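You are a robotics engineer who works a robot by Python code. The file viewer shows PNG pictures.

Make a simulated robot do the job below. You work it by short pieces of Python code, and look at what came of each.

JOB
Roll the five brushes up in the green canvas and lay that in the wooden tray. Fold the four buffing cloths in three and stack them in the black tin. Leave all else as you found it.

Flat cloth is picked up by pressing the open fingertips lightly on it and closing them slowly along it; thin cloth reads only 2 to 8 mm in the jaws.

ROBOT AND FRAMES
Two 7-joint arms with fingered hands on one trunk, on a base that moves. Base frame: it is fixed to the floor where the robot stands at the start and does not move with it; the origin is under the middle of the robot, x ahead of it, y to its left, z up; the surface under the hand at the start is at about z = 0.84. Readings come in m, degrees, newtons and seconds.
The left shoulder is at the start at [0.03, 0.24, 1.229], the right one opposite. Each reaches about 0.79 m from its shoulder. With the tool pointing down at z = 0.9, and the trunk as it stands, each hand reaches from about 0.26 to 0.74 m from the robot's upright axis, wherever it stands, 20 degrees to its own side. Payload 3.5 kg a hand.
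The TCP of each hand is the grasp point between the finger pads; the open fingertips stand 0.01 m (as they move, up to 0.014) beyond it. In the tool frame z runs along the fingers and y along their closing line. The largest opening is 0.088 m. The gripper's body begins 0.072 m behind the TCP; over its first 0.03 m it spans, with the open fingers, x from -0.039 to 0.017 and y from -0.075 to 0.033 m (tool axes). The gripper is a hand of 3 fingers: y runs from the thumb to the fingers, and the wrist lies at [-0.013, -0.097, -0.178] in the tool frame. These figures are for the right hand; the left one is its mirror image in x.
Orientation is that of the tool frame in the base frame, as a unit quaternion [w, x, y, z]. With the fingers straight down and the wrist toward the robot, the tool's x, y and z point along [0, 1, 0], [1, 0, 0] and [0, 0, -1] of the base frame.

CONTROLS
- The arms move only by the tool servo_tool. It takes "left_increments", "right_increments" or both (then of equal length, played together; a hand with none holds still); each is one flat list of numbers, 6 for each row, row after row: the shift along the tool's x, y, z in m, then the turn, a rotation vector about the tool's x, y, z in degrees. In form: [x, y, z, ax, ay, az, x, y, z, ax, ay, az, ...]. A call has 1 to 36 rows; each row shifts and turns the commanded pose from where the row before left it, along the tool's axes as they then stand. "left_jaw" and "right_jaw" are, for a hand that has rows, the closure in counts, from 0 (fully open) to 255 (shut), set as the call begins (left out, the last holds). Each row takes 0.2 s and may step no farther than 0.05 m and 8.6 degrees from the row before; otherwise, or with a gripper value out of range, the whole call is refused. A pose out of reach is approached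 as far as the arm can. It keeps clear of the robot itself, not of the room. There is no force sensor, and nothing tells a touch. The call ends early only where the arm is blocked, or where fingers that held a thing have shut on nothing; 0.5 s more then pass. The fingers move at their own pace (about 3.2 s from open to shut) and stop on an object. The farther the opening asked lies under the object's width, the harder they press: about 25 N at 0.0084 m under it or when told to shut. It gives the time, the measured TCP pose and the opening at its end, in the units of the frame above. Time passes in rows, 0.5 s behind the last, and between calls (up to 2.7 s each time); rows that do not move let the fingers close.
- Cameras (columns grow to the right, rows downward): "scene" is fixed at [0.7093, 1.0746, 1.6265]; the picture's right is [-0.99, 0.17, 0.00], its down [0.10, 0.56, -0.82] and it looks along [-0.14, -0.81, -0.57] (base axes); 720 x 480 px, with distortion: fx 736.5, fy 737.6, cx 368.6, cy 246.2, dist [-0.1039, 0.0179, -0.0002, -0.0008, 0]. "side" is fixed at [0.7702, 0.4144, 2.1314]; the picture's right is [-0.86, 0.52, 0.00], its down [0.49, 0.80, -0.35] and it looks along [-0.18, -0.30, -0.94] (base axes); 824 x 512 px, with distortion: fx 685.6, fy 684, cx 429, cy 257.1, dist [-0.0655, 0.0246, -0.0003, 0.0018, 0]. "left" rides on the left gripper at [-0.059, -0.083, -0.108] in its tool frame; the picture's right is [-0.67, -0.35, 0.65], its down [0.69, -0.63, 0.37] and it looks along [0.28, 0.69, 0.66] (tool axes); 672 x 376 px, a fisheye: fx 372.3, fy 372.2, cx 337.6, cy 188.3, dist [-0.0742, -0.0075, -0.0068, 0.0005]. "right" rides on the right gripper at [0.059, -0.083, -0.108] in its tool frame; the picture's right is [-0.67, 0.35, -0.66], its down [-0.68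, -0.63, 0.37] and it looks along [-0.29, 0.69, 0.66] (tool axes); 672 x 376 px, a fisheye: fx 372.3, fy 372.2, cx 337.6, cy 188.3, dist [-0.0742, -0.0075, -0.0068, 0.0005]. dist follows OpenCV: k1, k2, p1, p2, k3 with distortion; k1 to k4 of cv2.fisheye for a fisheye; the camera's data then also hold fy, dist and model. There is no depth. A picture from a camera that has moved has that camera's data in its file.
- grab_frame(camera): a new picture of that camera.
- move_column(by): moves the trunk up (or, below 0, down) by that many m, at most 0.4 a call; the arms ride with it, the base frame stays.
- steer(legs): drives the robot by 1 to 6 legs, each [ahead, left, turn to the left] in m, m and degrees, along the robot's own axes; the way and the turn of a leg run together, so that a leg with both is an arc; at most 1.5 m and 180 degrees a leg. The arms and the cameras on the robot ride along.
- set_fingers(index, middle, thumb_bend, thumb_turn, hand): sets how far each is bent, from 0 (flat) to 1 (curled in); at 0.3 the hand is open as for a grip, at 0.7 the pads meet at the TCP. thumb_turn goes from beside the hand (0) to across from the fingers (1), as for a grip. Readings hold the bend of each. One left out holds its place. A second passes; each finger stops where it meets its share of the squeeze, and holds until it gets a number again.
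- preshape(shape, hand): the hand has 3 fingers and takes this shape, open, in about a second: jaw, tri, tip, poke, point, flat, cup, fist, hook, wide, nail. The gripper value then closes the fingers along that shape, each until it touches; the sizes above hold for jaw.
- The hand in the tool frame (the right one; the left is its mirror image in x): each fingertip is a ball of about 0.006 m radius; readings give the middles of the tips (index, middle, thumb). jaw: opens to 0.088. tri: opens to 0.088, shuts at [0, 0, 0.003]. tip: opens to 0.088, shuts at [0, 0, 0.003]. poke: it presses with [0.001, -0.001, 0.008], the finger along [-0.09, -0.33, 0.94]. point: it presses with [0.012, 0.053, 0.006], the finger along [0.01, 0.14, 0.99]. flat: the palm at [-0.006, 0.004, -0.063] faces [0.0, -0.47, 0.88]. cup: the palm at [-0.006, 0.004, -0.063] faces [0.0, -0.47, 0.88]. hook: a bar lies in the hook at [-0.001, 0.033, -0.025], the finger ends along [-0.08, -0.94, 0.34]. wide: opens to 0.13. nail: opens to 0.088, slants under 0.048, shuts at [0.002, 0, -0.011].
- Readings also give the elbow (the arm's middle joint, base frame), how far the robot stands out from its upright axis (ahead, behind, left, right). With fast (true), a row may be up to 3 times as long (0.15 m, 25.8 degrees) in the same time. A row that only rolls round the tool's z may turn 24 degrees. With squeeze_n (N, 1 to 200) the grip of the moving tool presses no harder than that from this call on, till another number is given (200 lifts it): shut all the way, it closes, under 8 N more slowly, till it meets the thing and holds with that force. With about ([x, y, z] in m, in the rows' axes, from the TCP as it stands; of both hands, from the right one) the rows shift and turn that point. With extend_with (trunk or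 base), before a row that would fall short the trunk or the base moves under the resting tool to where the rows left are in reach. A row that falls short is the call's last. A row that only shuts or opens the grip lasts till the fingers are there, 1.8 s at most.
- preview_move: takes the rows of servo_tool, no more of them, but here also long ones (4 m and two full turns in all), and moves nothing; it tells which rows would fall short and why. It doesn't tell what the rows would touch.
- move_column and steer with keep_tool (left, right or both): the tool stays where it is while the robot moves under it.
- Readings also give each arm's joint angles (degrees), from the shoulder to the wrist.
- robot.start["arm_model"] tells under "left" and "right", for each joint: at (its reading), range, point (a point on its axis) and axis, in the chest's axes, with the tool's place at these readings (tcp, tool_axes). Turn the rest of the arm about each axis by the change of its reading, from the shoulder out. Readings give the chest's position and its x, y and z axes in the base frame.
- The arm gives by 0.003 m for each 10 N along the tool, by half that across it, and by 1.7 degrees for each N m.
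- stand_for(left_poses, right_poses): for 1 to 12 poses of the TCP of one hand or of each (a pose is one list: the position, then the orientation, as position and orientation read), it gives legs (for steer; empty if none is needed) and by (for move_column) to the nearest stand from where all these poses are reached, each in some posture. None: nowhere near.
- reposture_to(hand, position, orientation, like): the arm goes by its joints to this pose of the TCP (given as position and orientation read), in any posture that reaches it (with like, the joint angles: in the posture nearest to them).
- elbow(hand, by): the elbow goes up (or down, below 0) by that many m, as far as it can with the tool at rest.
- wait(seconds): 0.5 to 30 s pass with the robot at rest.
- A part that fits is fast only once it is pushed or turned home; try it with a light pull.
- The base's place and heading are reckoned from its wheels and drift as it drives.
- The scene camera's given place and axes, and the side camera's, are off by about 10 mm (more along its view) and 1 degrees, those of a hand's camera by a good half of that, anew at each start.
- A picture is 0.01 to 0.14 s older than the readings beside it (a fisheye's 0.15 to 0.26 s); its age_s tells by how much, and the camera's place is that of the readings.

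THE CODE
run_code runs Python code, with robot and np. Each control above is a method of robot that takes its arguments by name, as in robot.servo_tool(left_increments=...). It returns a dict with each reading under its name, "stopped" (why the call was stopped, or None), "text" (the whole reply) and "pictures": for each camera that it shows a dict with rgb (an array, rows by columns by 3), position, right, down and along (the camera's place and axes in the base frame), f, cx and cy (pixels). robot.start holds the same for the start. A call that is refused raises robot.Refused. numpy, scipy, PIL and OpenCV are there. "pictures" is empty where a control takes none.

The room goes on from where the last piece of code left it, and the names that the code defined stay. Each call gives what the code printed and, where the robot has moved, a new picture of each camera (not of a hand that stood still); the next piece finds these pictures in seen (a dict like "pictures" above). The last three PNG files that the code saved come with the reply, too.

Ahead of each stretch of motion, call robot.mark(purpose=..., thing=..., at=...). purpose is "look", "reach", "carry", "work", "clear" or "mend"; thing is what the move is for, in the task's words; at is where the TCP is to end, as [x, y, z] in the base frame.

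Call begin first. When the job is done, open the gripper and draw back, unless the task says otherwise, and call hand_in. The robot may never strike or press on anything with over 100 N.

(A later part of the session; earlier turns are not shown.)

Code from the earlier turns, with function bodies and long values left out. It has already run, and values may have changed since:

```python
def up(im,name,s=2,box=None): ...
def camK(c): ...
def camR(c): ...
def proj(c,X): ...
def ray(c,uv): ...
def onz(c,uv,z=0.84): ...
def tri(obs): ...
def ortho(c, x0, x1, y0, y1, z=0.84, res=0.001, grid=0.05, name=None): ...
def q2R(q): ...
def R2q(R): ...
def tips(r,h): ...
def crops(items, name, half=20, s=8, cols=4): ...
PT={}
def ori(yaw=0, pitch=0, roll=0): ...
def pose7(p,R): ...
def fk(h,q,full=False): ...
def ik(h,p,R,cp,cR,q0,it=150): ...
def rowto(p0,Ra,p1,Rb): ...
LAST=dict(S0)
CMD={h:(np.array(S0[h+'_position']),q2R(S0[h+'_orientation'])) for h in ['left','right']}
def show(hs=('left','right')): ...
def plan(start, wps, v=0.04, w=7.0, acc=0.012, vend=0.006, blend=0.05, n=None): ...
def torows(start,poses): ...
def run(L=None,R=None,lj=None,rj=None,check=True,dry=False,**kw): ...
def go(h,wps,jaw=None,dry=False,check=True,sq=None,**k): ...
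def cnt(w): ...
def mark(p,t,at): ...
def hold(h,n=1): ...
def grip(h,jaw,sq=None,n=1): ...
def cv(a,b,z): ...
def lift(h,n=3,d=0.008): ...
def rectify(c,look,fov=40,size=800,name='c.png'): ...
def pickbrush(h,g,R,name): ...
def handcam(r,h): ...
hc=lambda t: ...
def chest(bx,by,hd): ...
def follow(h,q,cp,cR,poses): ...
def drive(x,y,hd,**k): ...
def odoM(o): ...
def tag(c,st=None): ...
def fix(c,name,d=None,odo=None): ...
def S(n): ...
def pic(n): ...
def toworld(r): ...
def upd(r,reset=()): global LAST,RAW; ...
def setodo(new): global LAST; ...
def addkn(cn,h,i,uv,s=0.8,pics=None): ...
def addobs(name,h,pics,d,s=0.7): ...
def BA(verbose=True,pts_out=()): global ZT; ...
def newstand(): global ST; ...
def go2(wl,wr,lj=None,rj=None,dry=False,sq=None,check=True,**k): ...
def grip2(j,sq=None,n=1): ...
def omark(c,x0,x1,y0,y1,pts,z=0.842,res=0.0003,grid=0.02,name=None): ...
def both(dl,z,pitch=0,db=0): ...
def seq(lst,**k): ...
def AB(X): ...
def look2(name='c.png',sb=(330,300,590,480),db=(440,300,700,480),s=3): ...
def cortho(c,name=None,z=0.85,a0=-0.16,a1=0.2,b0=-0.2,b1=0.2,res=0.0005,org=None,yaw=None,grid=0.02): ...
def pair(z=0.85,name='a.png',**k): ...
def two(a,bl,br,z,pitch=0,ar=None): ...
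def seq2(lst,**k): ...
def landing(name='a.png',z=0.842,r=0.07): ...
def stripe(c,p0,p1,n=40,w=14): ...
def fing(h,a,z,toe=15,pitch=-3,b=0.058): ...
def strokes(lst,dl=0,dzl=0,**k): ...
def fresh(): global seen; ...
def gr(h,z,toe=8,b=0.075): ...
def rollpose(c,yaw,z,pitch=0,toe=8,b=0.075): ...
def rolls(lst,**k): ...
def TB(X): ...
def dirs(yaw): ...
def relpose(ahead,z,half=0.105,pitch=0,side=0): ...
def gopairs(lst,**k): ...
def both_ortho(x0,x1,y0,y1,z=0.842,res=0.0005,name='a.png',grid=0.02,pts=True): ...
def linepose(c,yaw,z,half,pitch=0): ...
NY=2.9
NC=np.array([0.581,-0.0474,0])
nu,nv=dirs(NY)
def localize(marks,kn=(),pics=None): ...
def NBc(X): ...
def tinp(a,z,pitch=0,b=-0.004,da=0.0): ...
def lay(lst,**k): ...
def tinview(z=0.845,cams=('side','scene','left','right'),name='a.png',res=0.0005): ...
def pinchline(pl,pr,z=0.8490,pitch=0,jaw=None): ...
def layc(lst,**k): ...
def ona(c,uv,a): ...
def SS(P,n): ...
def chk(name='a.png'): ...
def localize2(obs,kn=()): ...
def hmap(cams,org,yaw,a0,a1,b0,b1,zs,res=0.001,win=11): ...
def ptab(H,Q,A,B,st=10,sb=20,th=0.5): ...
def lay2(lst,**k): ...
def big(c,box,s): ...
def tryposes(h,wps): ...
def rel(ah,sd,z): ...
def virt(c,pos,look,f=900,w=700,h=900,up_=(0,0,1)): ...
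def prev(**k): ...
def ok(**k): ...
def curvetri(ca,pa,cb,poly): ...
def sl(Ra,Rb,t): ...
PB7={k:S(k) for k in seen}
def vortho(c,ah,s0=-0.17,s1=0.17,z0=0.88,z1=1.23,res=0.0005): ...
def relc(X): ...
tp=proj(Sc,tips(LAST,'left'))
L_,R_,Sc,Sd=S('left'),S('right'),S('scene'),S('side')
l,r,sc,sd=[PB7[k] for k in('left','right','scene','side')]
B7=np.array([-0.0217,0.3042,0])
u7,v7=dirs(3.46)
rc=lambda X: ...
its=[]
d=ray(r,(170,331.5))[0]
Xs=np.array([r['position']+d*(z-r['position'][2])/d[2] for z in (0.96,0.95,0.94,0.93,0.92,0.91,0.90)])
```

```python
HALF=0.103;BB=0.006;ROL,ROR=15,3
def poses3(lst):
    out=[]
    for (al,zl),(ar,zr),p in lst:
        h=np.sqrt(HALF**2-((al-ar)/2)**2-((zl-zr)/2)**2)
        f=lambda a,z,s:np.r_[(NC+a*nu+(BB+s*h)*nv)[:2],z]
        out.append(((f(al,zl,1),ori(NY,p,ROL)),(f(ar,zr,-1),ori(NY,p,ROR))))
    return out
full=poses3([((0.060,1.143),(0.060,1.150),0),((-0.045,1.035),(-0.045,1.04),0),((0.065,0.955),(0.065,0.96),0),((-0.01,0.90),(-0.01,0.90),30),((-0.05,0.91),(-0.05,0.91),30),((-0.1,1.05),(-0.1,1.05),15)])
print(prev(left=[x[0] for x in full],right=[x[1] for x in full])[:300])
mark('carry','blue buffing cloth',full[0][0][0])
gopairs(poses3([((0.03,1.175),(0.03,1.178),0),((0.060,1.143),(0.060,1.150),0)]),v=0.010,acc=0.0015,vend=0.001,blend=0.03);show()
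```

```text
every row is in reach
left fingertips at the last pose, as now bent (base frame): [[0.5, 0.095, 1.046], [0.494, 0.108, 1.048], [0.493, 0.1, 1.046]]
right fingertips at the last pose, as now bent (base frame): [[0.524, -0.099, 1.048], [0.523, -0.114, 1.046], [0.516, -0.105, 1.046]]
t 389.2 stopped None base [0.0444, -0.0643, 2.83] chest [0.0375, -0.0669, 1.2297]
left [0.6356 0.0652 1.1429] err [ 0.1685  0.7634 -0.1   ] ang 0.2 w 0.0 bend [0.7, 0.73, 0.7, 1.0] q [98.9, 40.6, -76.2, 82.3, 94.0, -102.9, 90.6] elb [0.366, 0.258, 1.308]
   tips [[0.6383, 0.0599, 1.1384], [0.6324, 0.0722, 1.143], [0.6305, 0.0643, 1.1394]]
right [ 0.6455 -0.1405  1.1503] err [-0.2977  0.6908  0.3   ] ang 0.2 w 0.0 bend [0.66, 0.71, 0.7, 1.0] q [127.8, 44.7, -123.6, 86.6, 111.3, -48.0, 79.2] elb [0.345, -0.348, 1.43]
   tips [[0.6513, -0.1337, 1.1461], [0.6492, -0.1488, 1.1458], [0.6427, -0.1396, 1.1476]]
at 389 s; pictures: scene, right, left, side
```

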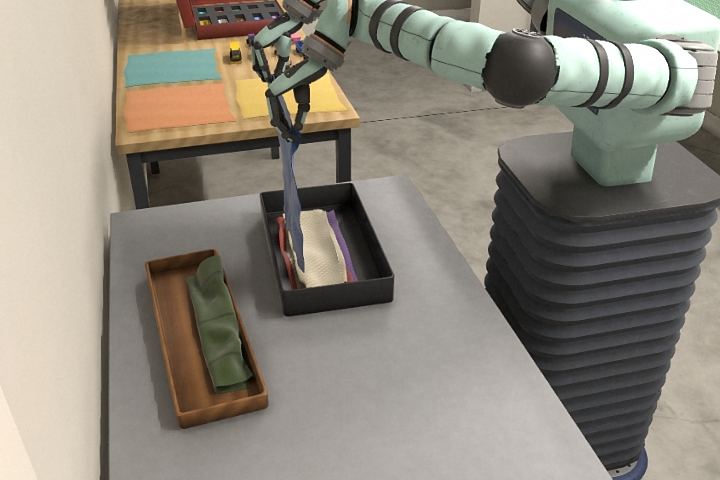

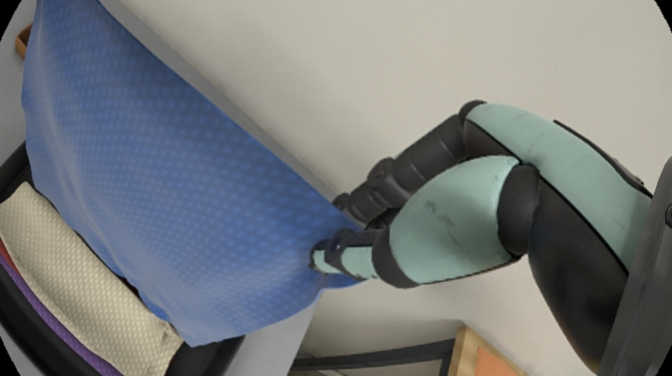

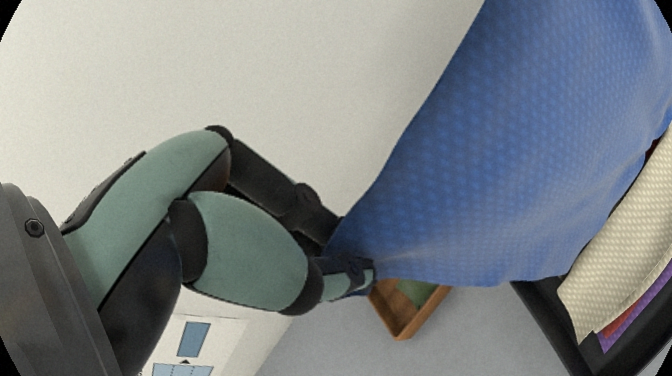

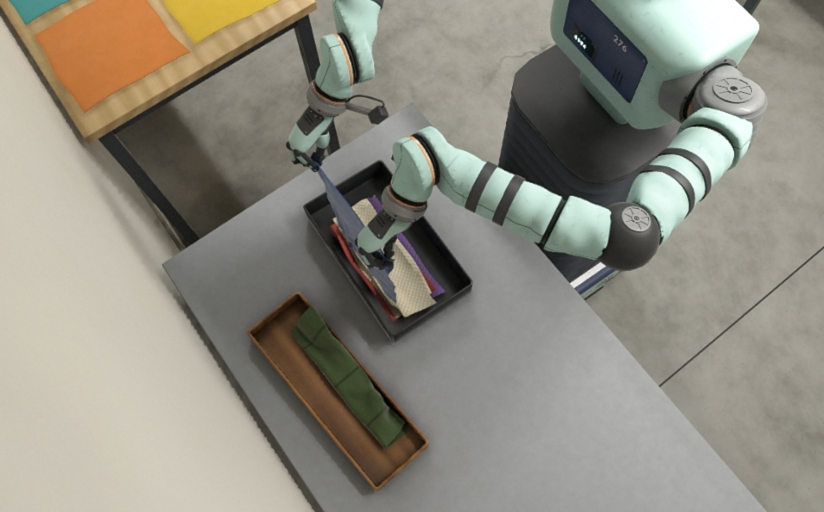

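```python
fresh();L_,R_,Sc,Sd=S('left'),S('right'),S('scene'),S('side')
crops([(Sc,(298,255),'sc'),(Sd,(385,285),'sd'),(L_,(565,272),'L'),(R_,(185,335),'R'),(Sd,(345,225),'sd'),(Sc,(288,215),'sc')],'a.png',half=26,s=9,cols=3)
tinview(0.885,name='b.png')
```

```text
at 390 s; pictures: a.png, b.png
```

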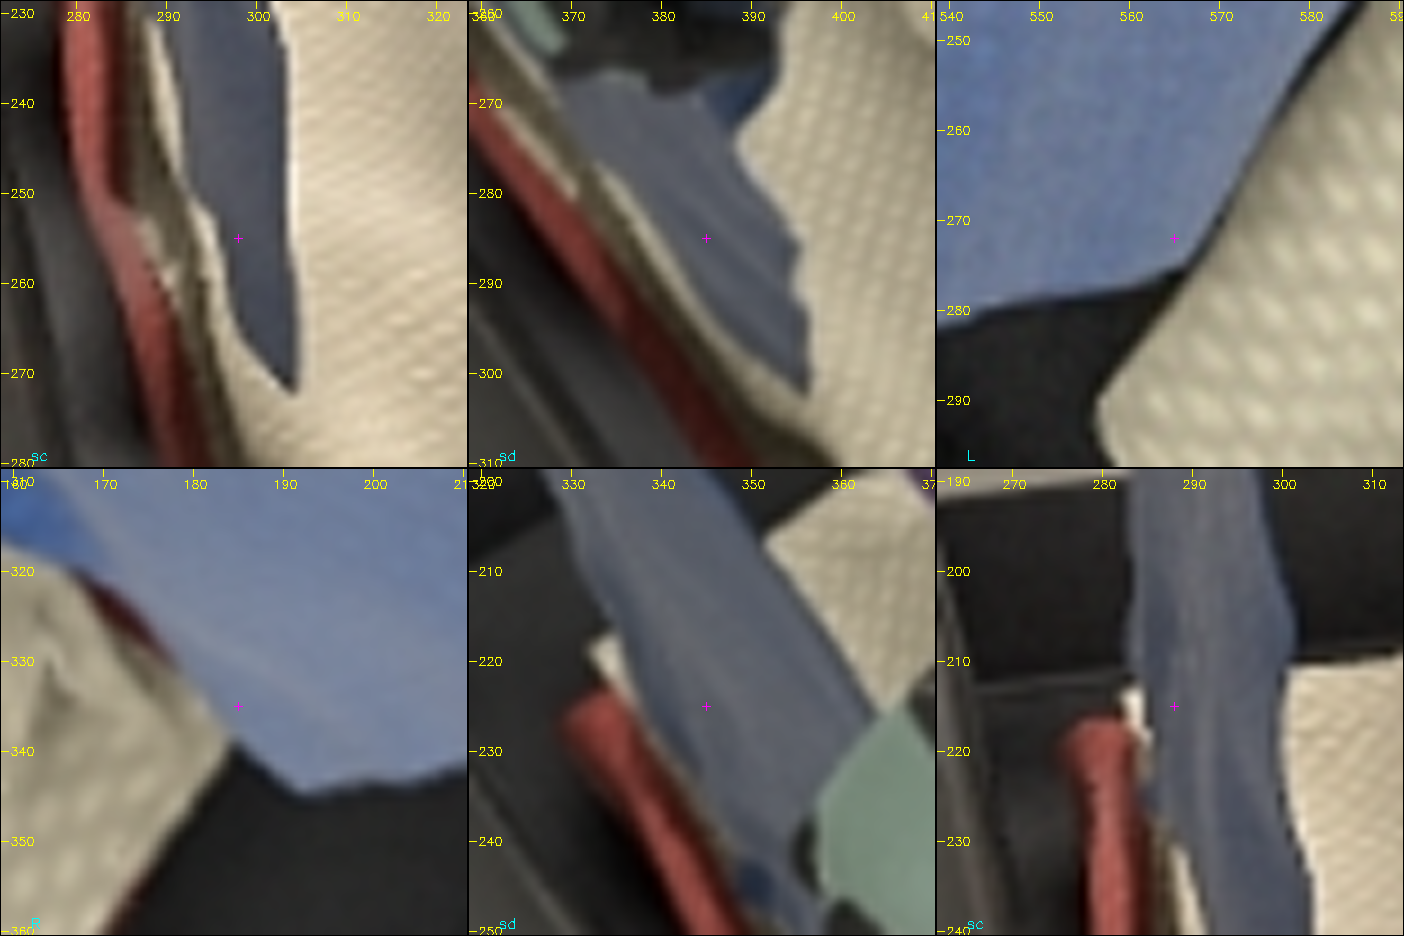

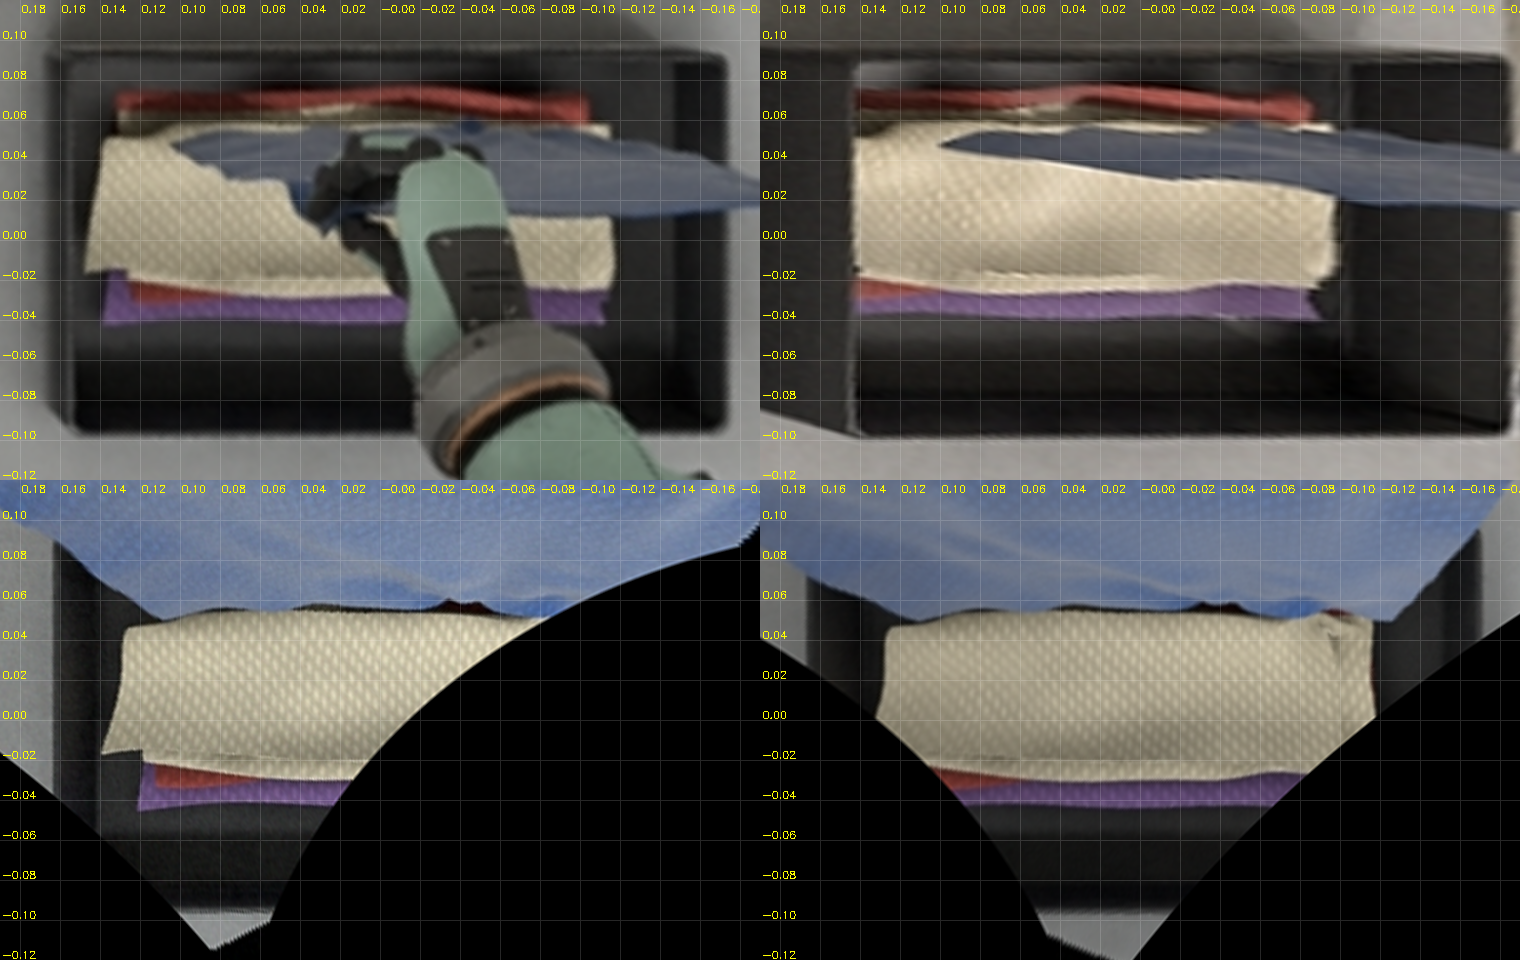

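```python
X,e=tri([(Sc,(304,272.3)),(Sd,(396.3,303)),(L_,(566,275))]);print('bl',NBc(X),np.round(e,4))
X2,e=tri([(Sd,(330,207.5)),(R_,(192,345))]);print('br',NBc(X2),np.round(e,4))
BB=0.016
tl=1.143-(X[2]-0.868);tr=tl+0.007;print(tl,tr)
P1_=poses3([((0.062,tl+0.006),(0.062,tr+0.006),0),((0.058,tl-0.001),(0.058,tr-0.001),0),((0.046,tl-0.005),(0.046,tr-0.005),0),((0.030,tl-0.016),(0.030,tr-0.016),0),((-0.043,tl-0.086),(-0.043,tr-0.087),0)])
if 1.11<tl<1.135:
    mark('work','blue buffing cloth',P1_[-1][0][0])
    gopairs(P1_,v=0.010,acc=0.0015,vend=0.001,blend=0.006);show();fresh();tinview(0.87)
```

```text
bl [[0.0488 0.1076 0.8902]] [0.0004 0.0002 0.0003]
br [[ 0.0483 -0.1253  0.9038]] [0.004 0.004]
1.1207916584001971 1.127791658400197
t 395.0 stopped None base [0.0444, -0.0643, 2.83] chest [0.0371, -0.0668, 1.2291]
left [0.5327 0.07   1.0351] err [0.6533 0.8115 0.3083] ang 0.2 w 0.0 bend [0.7, 0.73, 0.7, 1.0] q [90.8, 47.0, -84.5, 111.4, 86.4, -106.0, 116.2] elb [0.354, 0.301, 1.272]
   tips [[0.5354, 0.0648, 1.0306], [0.5295, 0.077, 1.0352], [0.5276, 0.0692, 1.0316]]
right [ 0.5423 -0.1364  1.0404] err [-0.1544 -0.0196 -0.3917] ang 0.2 w 0.0 bend [0.66, 0.71, 0.7, 1.0] q [122.5, 46.6, -124.5, 114.5, 74.2, -51.4, 123.4] elb [0.356, -0.364, 1.406]
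   tips [[0.548, -0.1296, 1.0362], [0.5459, -0.1447, 1.0359], [0.5394, -0.1356, 1.0377]]
at 395 s; pictures: scene, right, left, side, a.png
```

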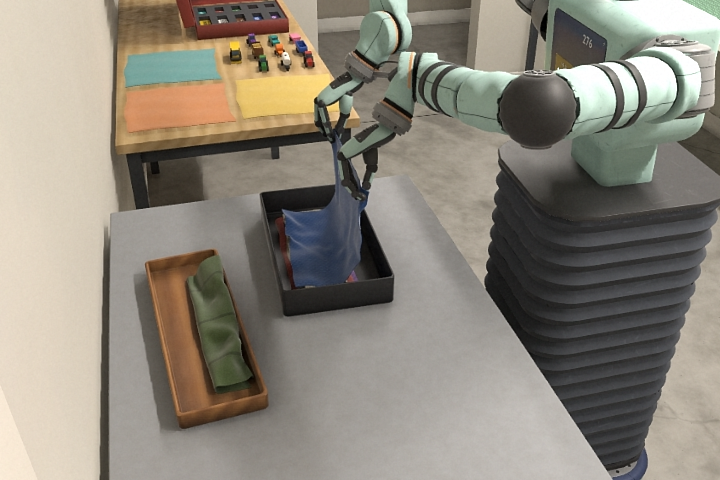

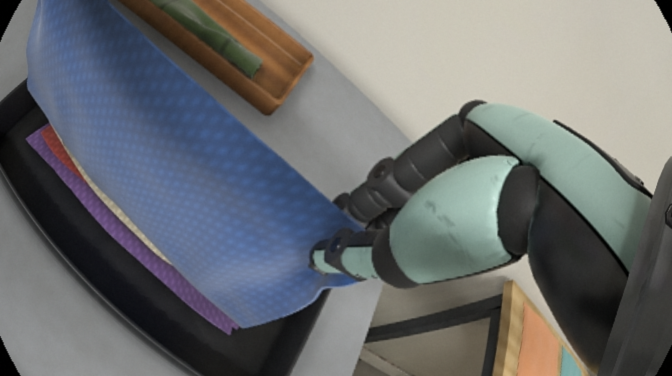

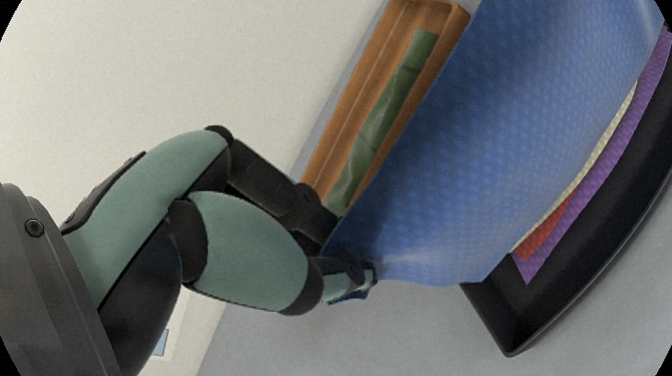

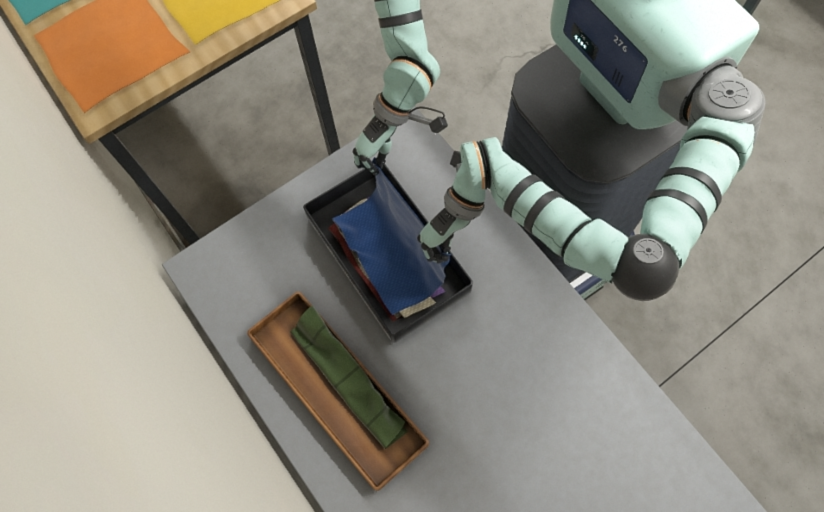

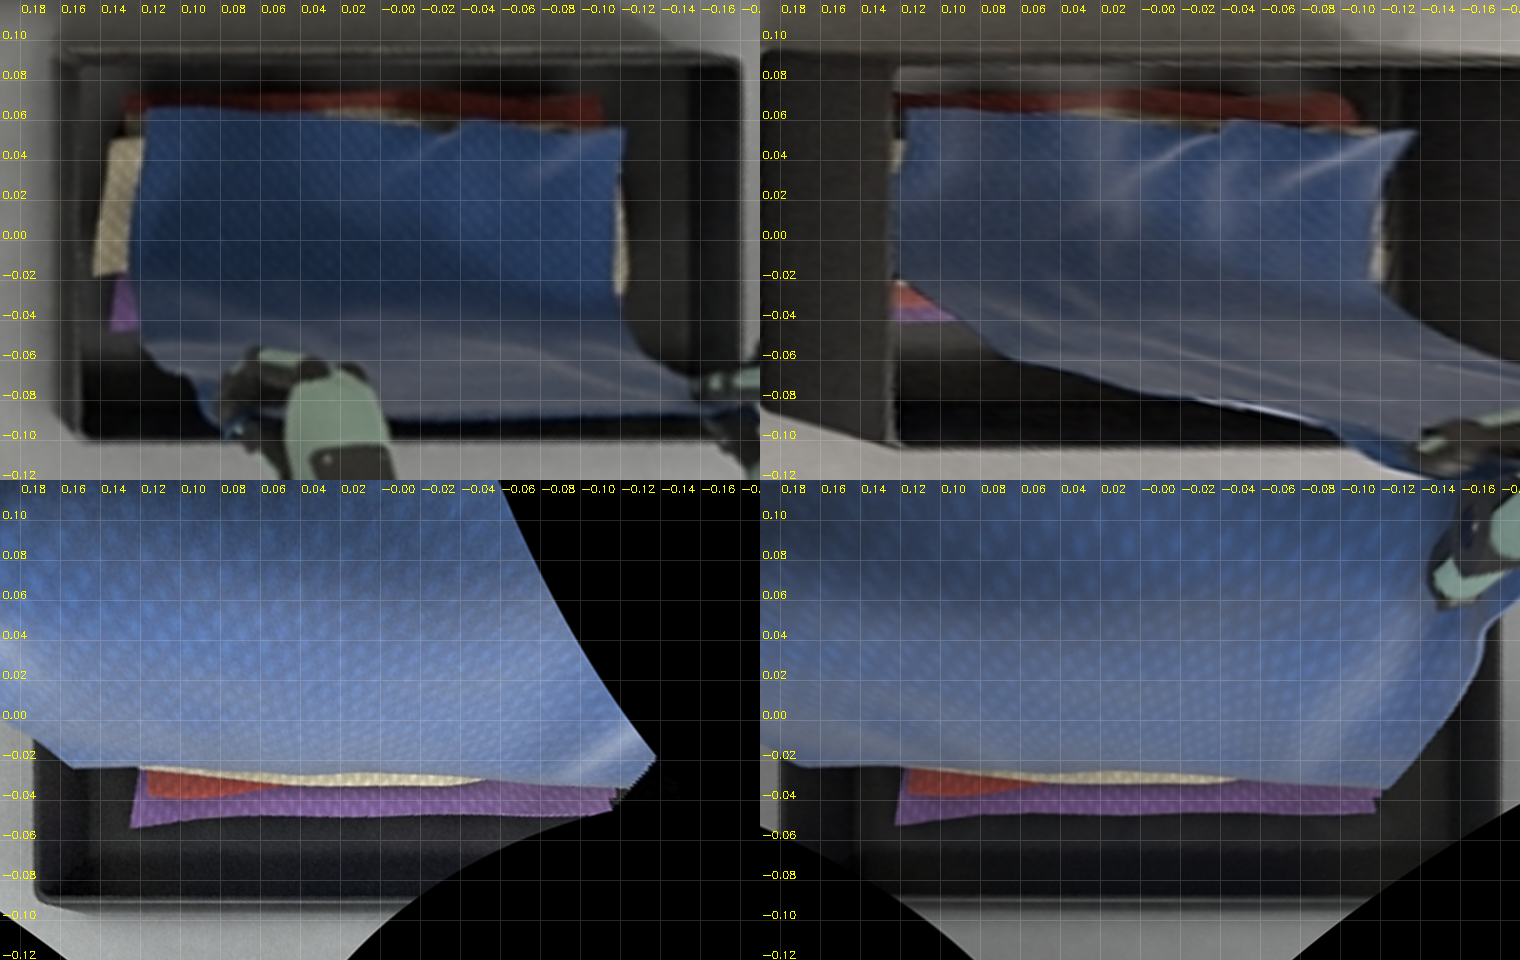

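```python
P2_=poses3([((-0.020,1.026),(-0.020,1.031),0),((0.030,0.988),(0.030,0.992),0),((0.069,0.947),(0.069,0.950),0)])
mark('work','blue buffing cloth',P2_[-1][0][0])
gopairs(P2_,v=0.010,acc=0.0015,vend=0.001,blend=0.02);show();fresh();tinview(0.875)
```

```text
t 399.5 stopped None base [0.0444, -0.0643, 2.83] chest [0.0376, -0.0667, 1.2298]
left [0.644  0.0757 0.9473] err [0.1384 0.7524 0.3   ] ang 0.2 w 0.0 bend [0.7, 0.73, 0.7, 1.0] q [80.9, 33.4, -83.6, 76.9, 69.2, -84.6, 91.9] elb [0.369, 0.253, 1.2]
   tips [[0.6467, 0.0704, 0.9428], [0.6409, 0.0826, 0.9474], [0.639, 0.0748, 0.9438]]
right [ 0.6541 -0.1303  0.9497] err [-0.2427  0.4668 -0.3   ] ang 0.2 w 0.0 bend [0.66, 0.71, 0.7, 1.0] q [104.8, 33.3, -124.1, 80.3, 76.2, -38.1, 103.6] elb [0.402, -0.322, 1.309]
   tips [[0.6598, -0.1235, 0.9455], [0.6577, -0.1386, 0.9452], [0.6512, -0.1294, 0.947]]
at 399 s; pictures: scene, right, left, side, a.png
```

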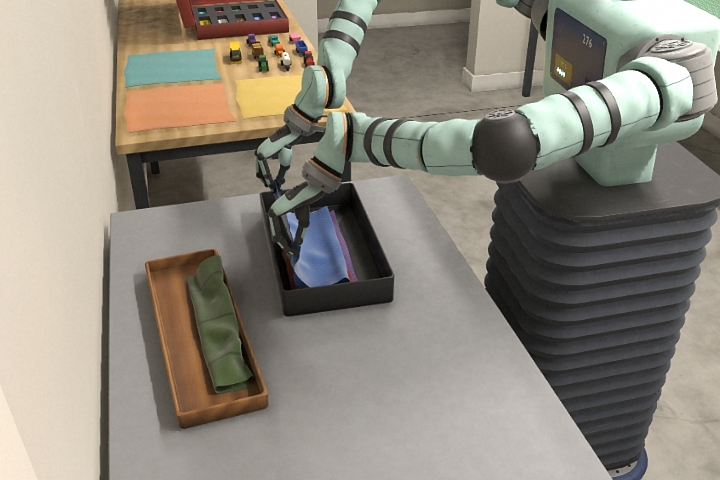

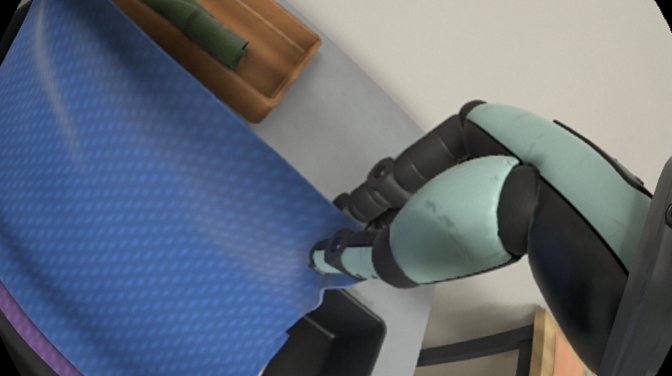

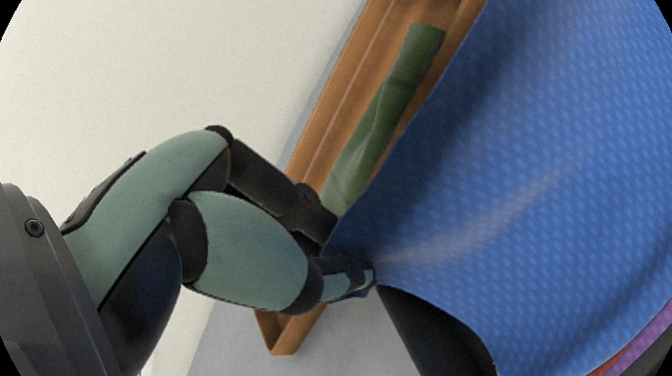

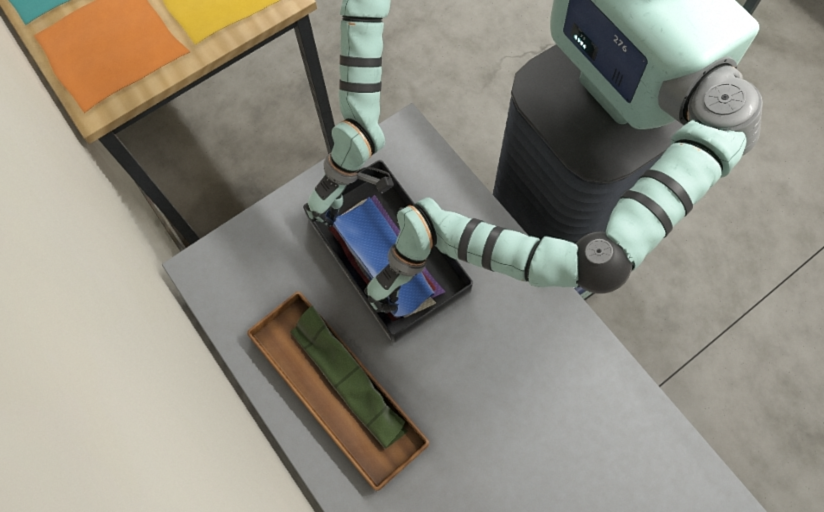

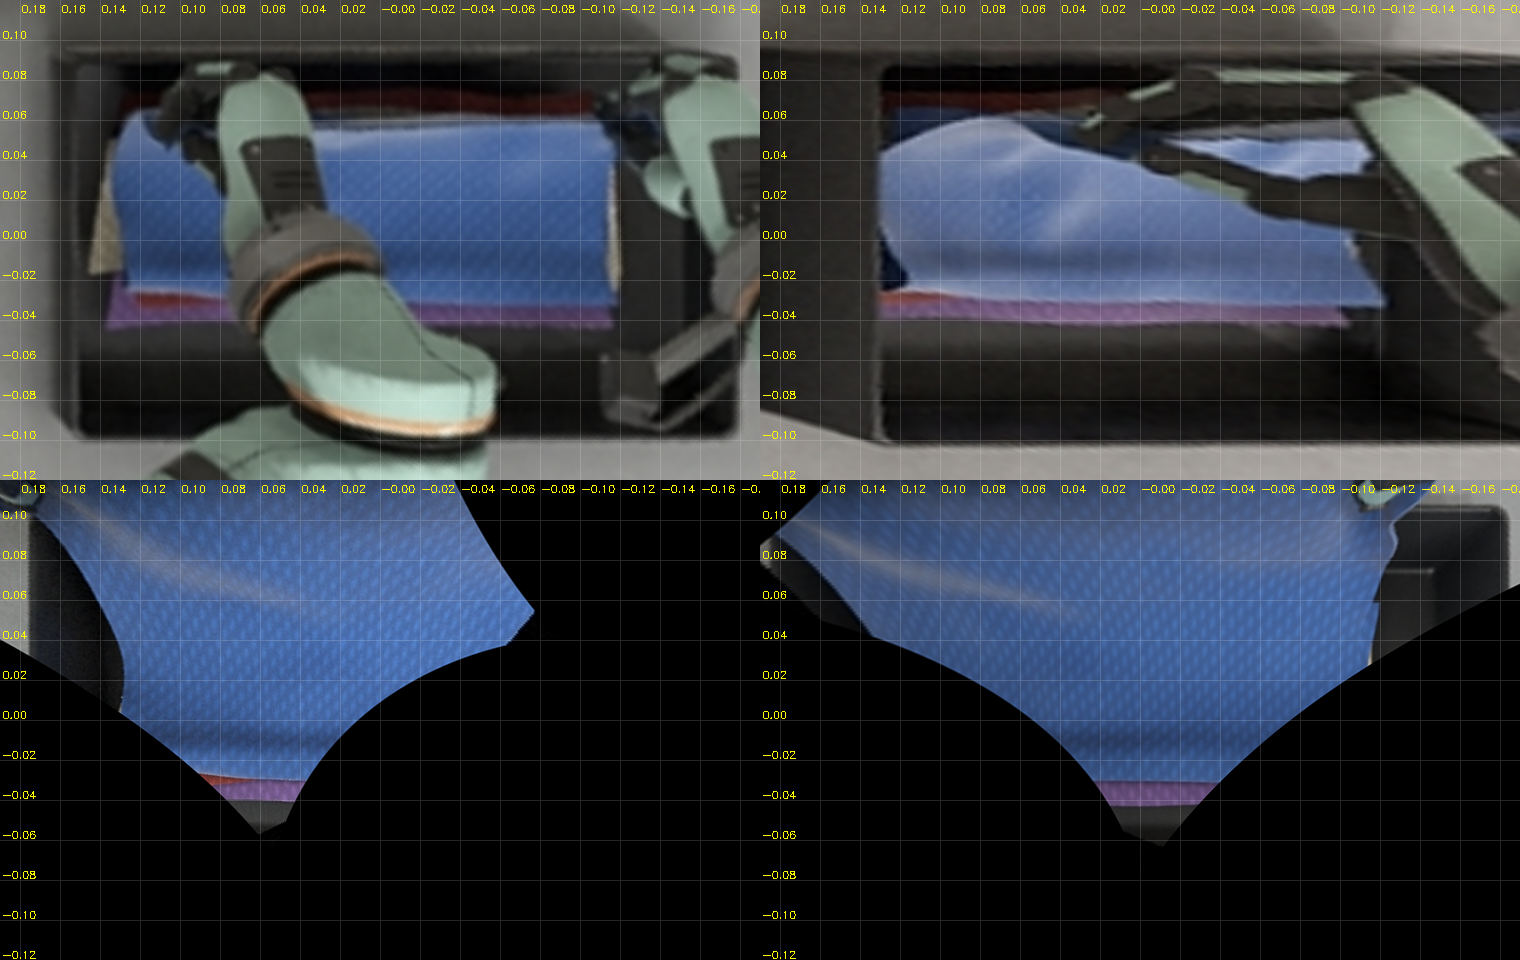

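```python
P3_=poses3([((0.046,0.941),(0.046,0.944),10),((0.015,0.922),(0.013,0.924),22),((-0.007,0.897),(-0.011,0.898),30)])
mark('work','blue buffing cloth',P3_[-1][0][0])
gopairs(P3_,v=0.009,acc=0.0015,vend=0.001,blend=0.02);show();fresh();tinview(0.88)
```

```text
t 403.3 stopped None base [0.0444, -0.0643, 2.83] chest [0.0367, -0.0668, 1.2299]
left [0.5679 0.0722 0.8976] err [-0.0394  1.1472  0.6   ] ang 0.2 w 0.0 bend [0.71, 0.73, 0.7, 1.0] q [66.6, 38.2, -94.3, 103.1, 25.2, -99.7, 127.9] elb [0.335, 0.297, 1.134]
   tips [[0.5711, 0.0664, 0.8936], [0.5648, 0.0793, 0.896], [0.5643, 0.0728, 0.8924]]
right [ 0.5747 -0.1343  0.8978] err [ 0.2454  0.5145 -0.2   ] ang 0.1 w 0.0 bend [0.67, 0.71, 0.7, 1.0] q [74.9, 39.5, -105.5, 105.2, 22.2, -90.8, 151.0] elb [0.384, -0.395, 1.172]
   tips [[0.581, -0.1286, 0.8975], [0.5799, -0.1426, 0.8954], [0.5736, -0.1333, 0.894]]
at 403 s; pictures: scene, right, left, side, a.png
```

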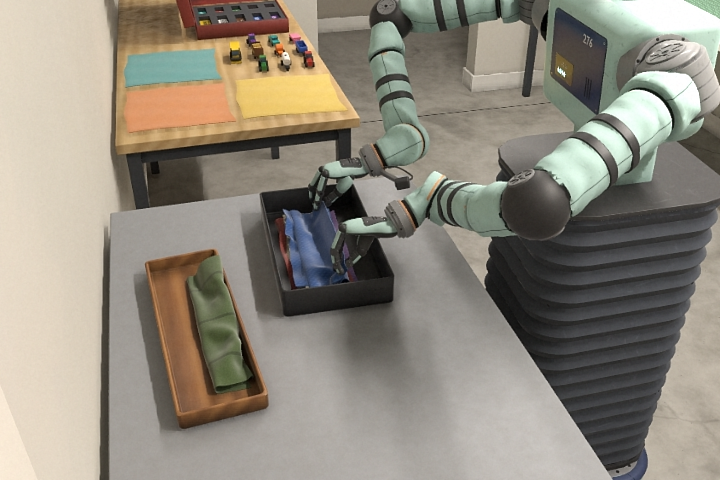

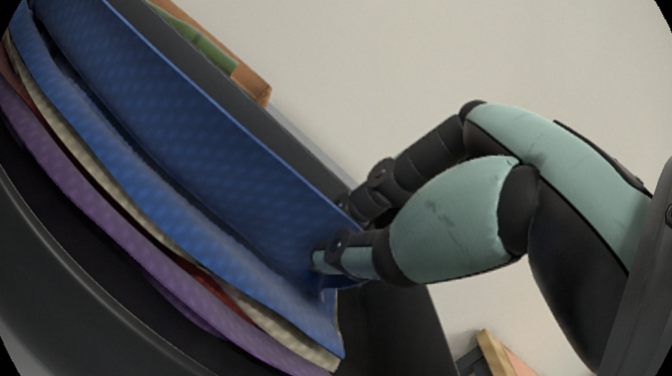

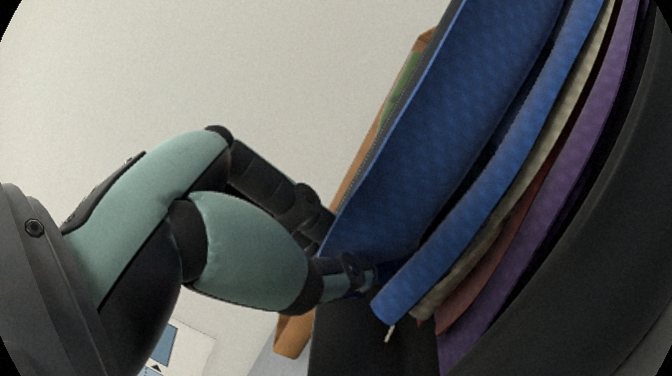

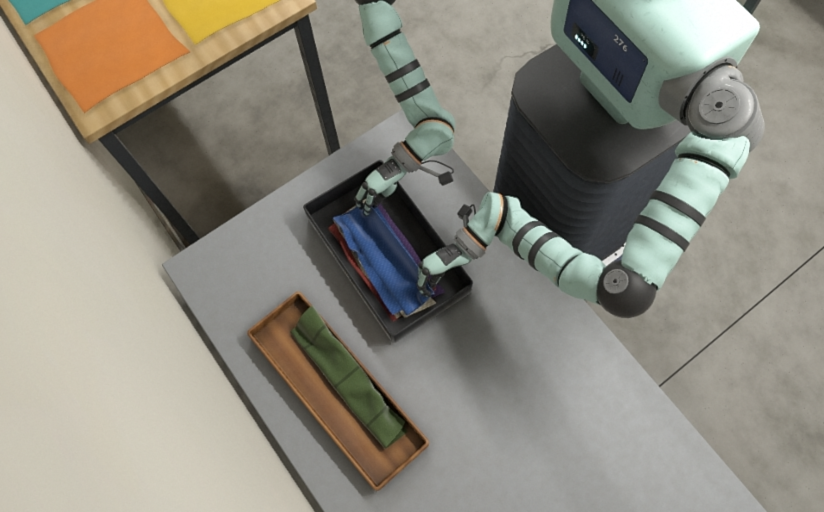

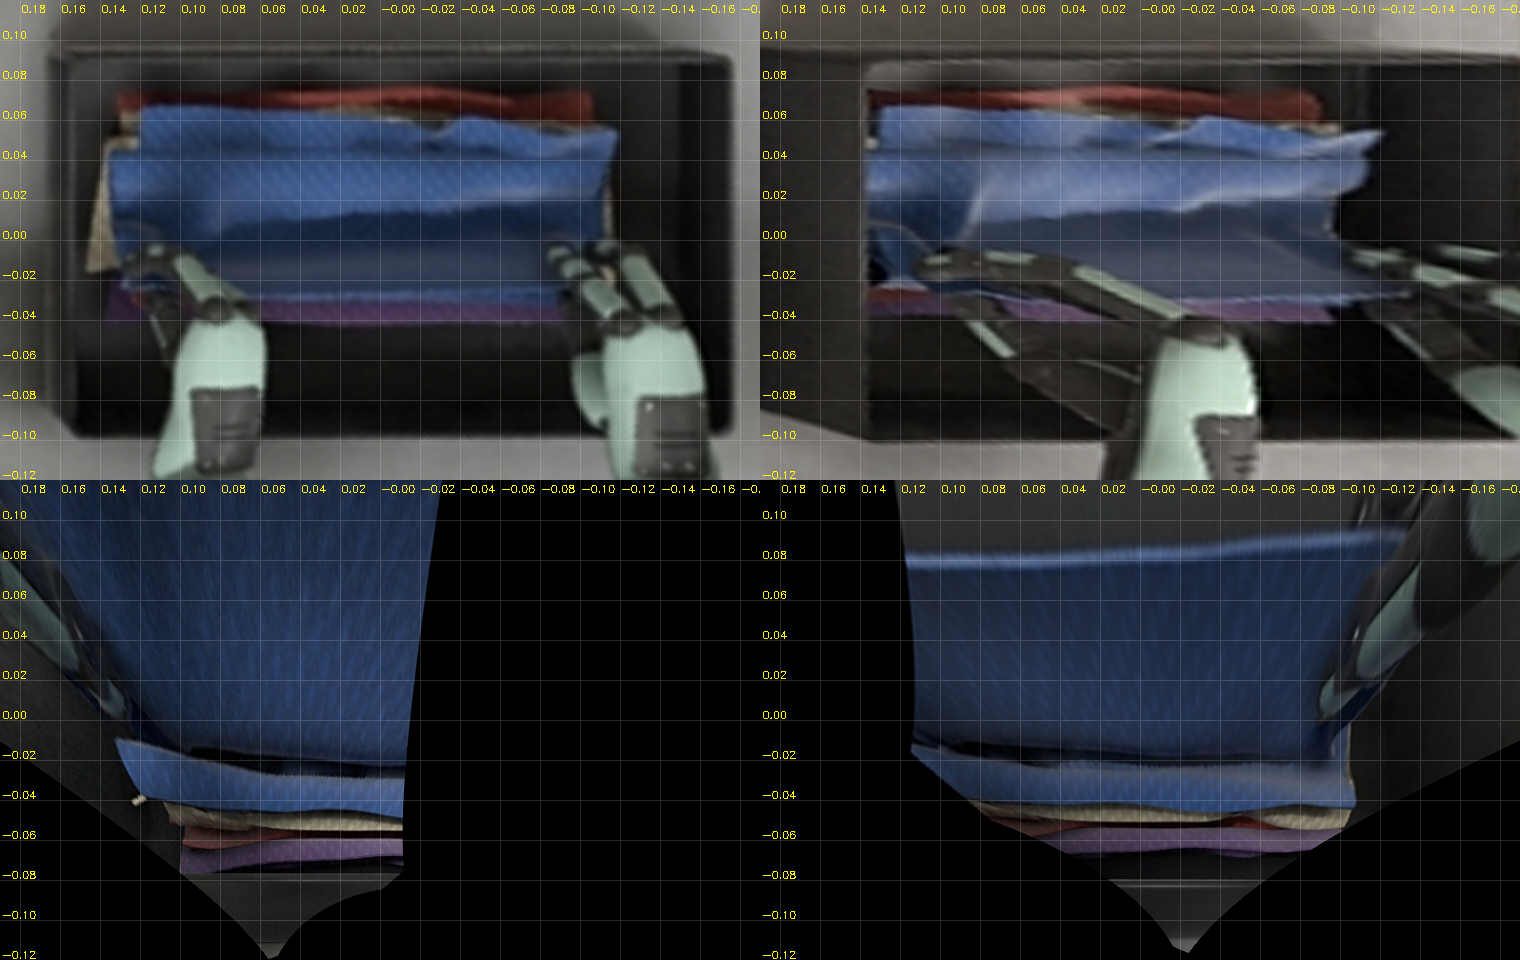

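```python
P4_=poses3([((0.022,0.934),(0.020,0.936),24),((0.052,0.953),(0.052,0.956),16),((0.054,0.939),(0.054,0.942),16),((0.030,0.918),(0.028,0.920),24),((0.008,0.896),(0.005,0.897),30)])
mark('mend','blue buffing cloth',P4_[-1][0][0])
gopairs(P4_,v=0.010,acc=0.002,vend=0.001,blend=0.008);show();fresh();tinview(0.88)
```

```text
t 408.0 stopped None base [0.0444, -0.0643, 2.83] chest [0.0367, -0.0669, 1.2299]
left [0.583  0.073  0.8968] err [0.0402 1.1998 0.8   ] ang 0.2 w 0.0 bend [0.71, 0.73, 0.7, 1.0] q [67.2, 37.6, -93.9, 99.9, 24.3, -95.9, 125.8] elb [0.338, 0.294, 1.136]
   tips [[0.5861, 0.0672, 0.8928], [0.5799, 0.0802, 0.8952], [0.5794, 0.0736, 0.8916]]
right [ 0.5895 -0.1336  0.8966] err [-0.8846  0.4435 -0.4   ] ang 0.4 w 0.0 bend [0.67, 0.71, 0.7, 1.0] q [75.7, 38.9, -105.7, 101.9, 21.4, -87.0, 149.8] elb [0.385, -0.391, 1.174]
   tips [[0.5959, -0.1279, 0.8963], [0.5948, -0.1419, 0.8942], [0.5884, -0.1325, 0.8928]]
at 408 s; pictures: scene, right, left, side, a.png
```

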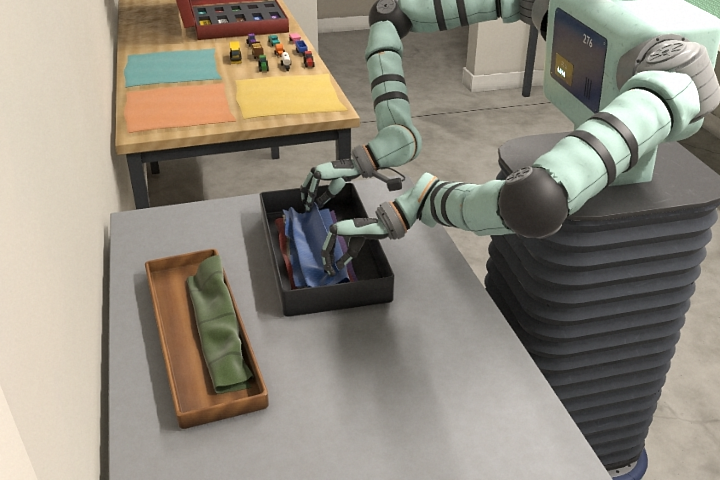

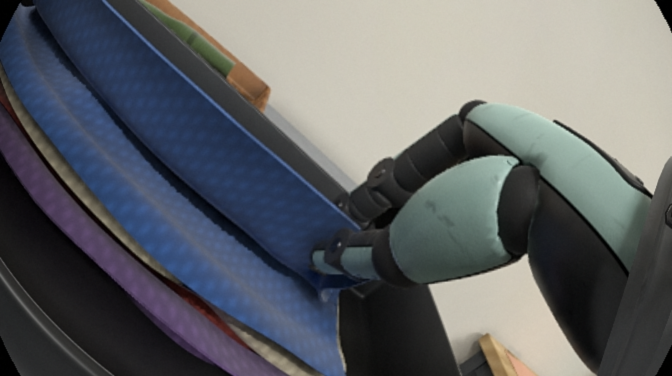

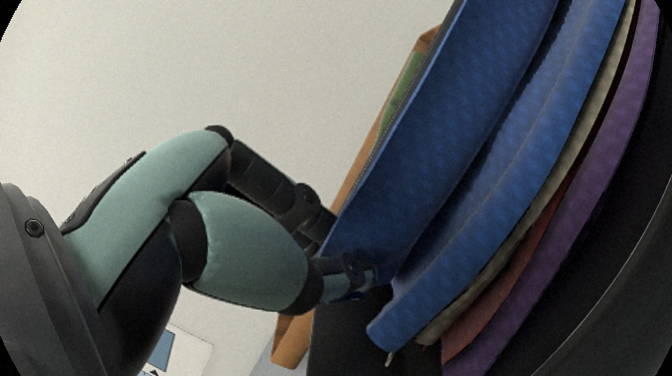

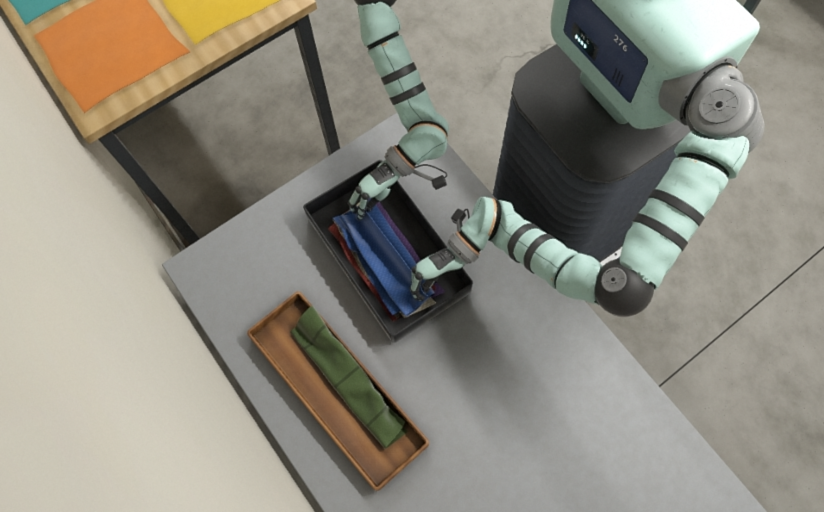

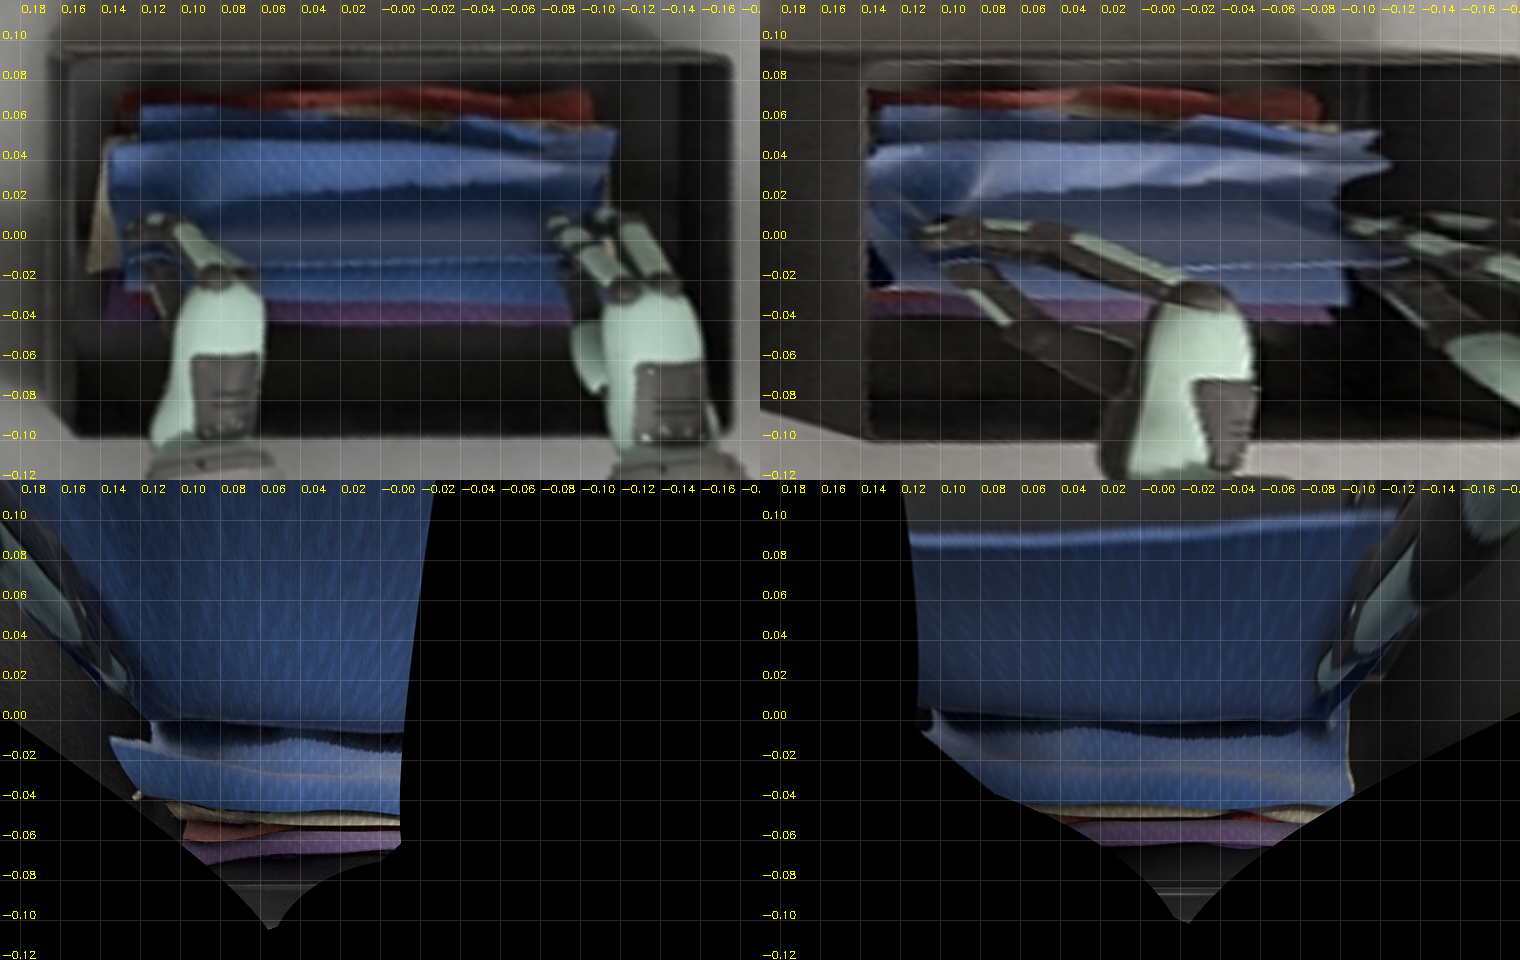

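```python
P5_=poses3([((-0.020,0.900),(-0.022,0.901),30),((-0.046,0.908),(-0.047,0.909),28),((-0.066,0.95),(-0.066,0.95),18)])
l5,r5=linepose(NC-0.06*nu+0.006*nv,NY,1.0,0.115,0);P5_.append((l5,r5))
mark('clear','blue buffing cloth',l5[0])
kw=dict(v=0.02,acc=0.0015,vend=0.0015,blend=0.02)
n=max(len(plan(CMD[h],[x[i] for x in P5_],**kw)) for i,h in enumerate(('left','right')))
Lp=hold('left',3)+plan(CMD['left'],[x[0] for x in P5_],n=n,**kw);Rp=hold('right',3)+plan(CMD['right'],[x[1] for x in P5_],n=n,**kw)
run(L=Lp,R=Rp,lj=cnt(0.02),rj=cnt(0.02));show();fresh();tinview(0.878);PD={k:S(k) for k in seen}
```

```text
t 413.6 stopped None base [0.0444, -0.0643, 2.83] chest [0.0366, -0.0668, 1.2296]
left [0.5148 0.072  1.0005] err [-0.1951  1.5605  0.5   ] ang 0.1 w 0.0212 bend [0.61, 0.61, 0.6, 1.0] q [71.0, 52.2, -69.6, 118.3, 73.2, -98.5, 113.2] elb [0.321, 0.351, 1.197]
   tips [[0.5306, 0.0677, 0.9971], [0.5305, 0.0831, 0.9973], [0.4974, 0.0709, 0.9984]]
right [ 0.5261 -0.1587  1.0001] err [-0.4615  0.566   0.1   ] ang 0.2 w 0.0212 bend [0.61, 0.61, 0.6, 1.0] q [94.0, 54.8, -97.2, 118.5, 71.6, -79.0, 120.3] elb [0.372, -0.434, 1.293]
   tips [[0.542, -0.1531, 0.9976], [0.5425, -0.1671, 0.9974], [0.5092, -0.1591, 0.9978]]
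at 414 s; pictures: scene, right, left, side, a.png
```

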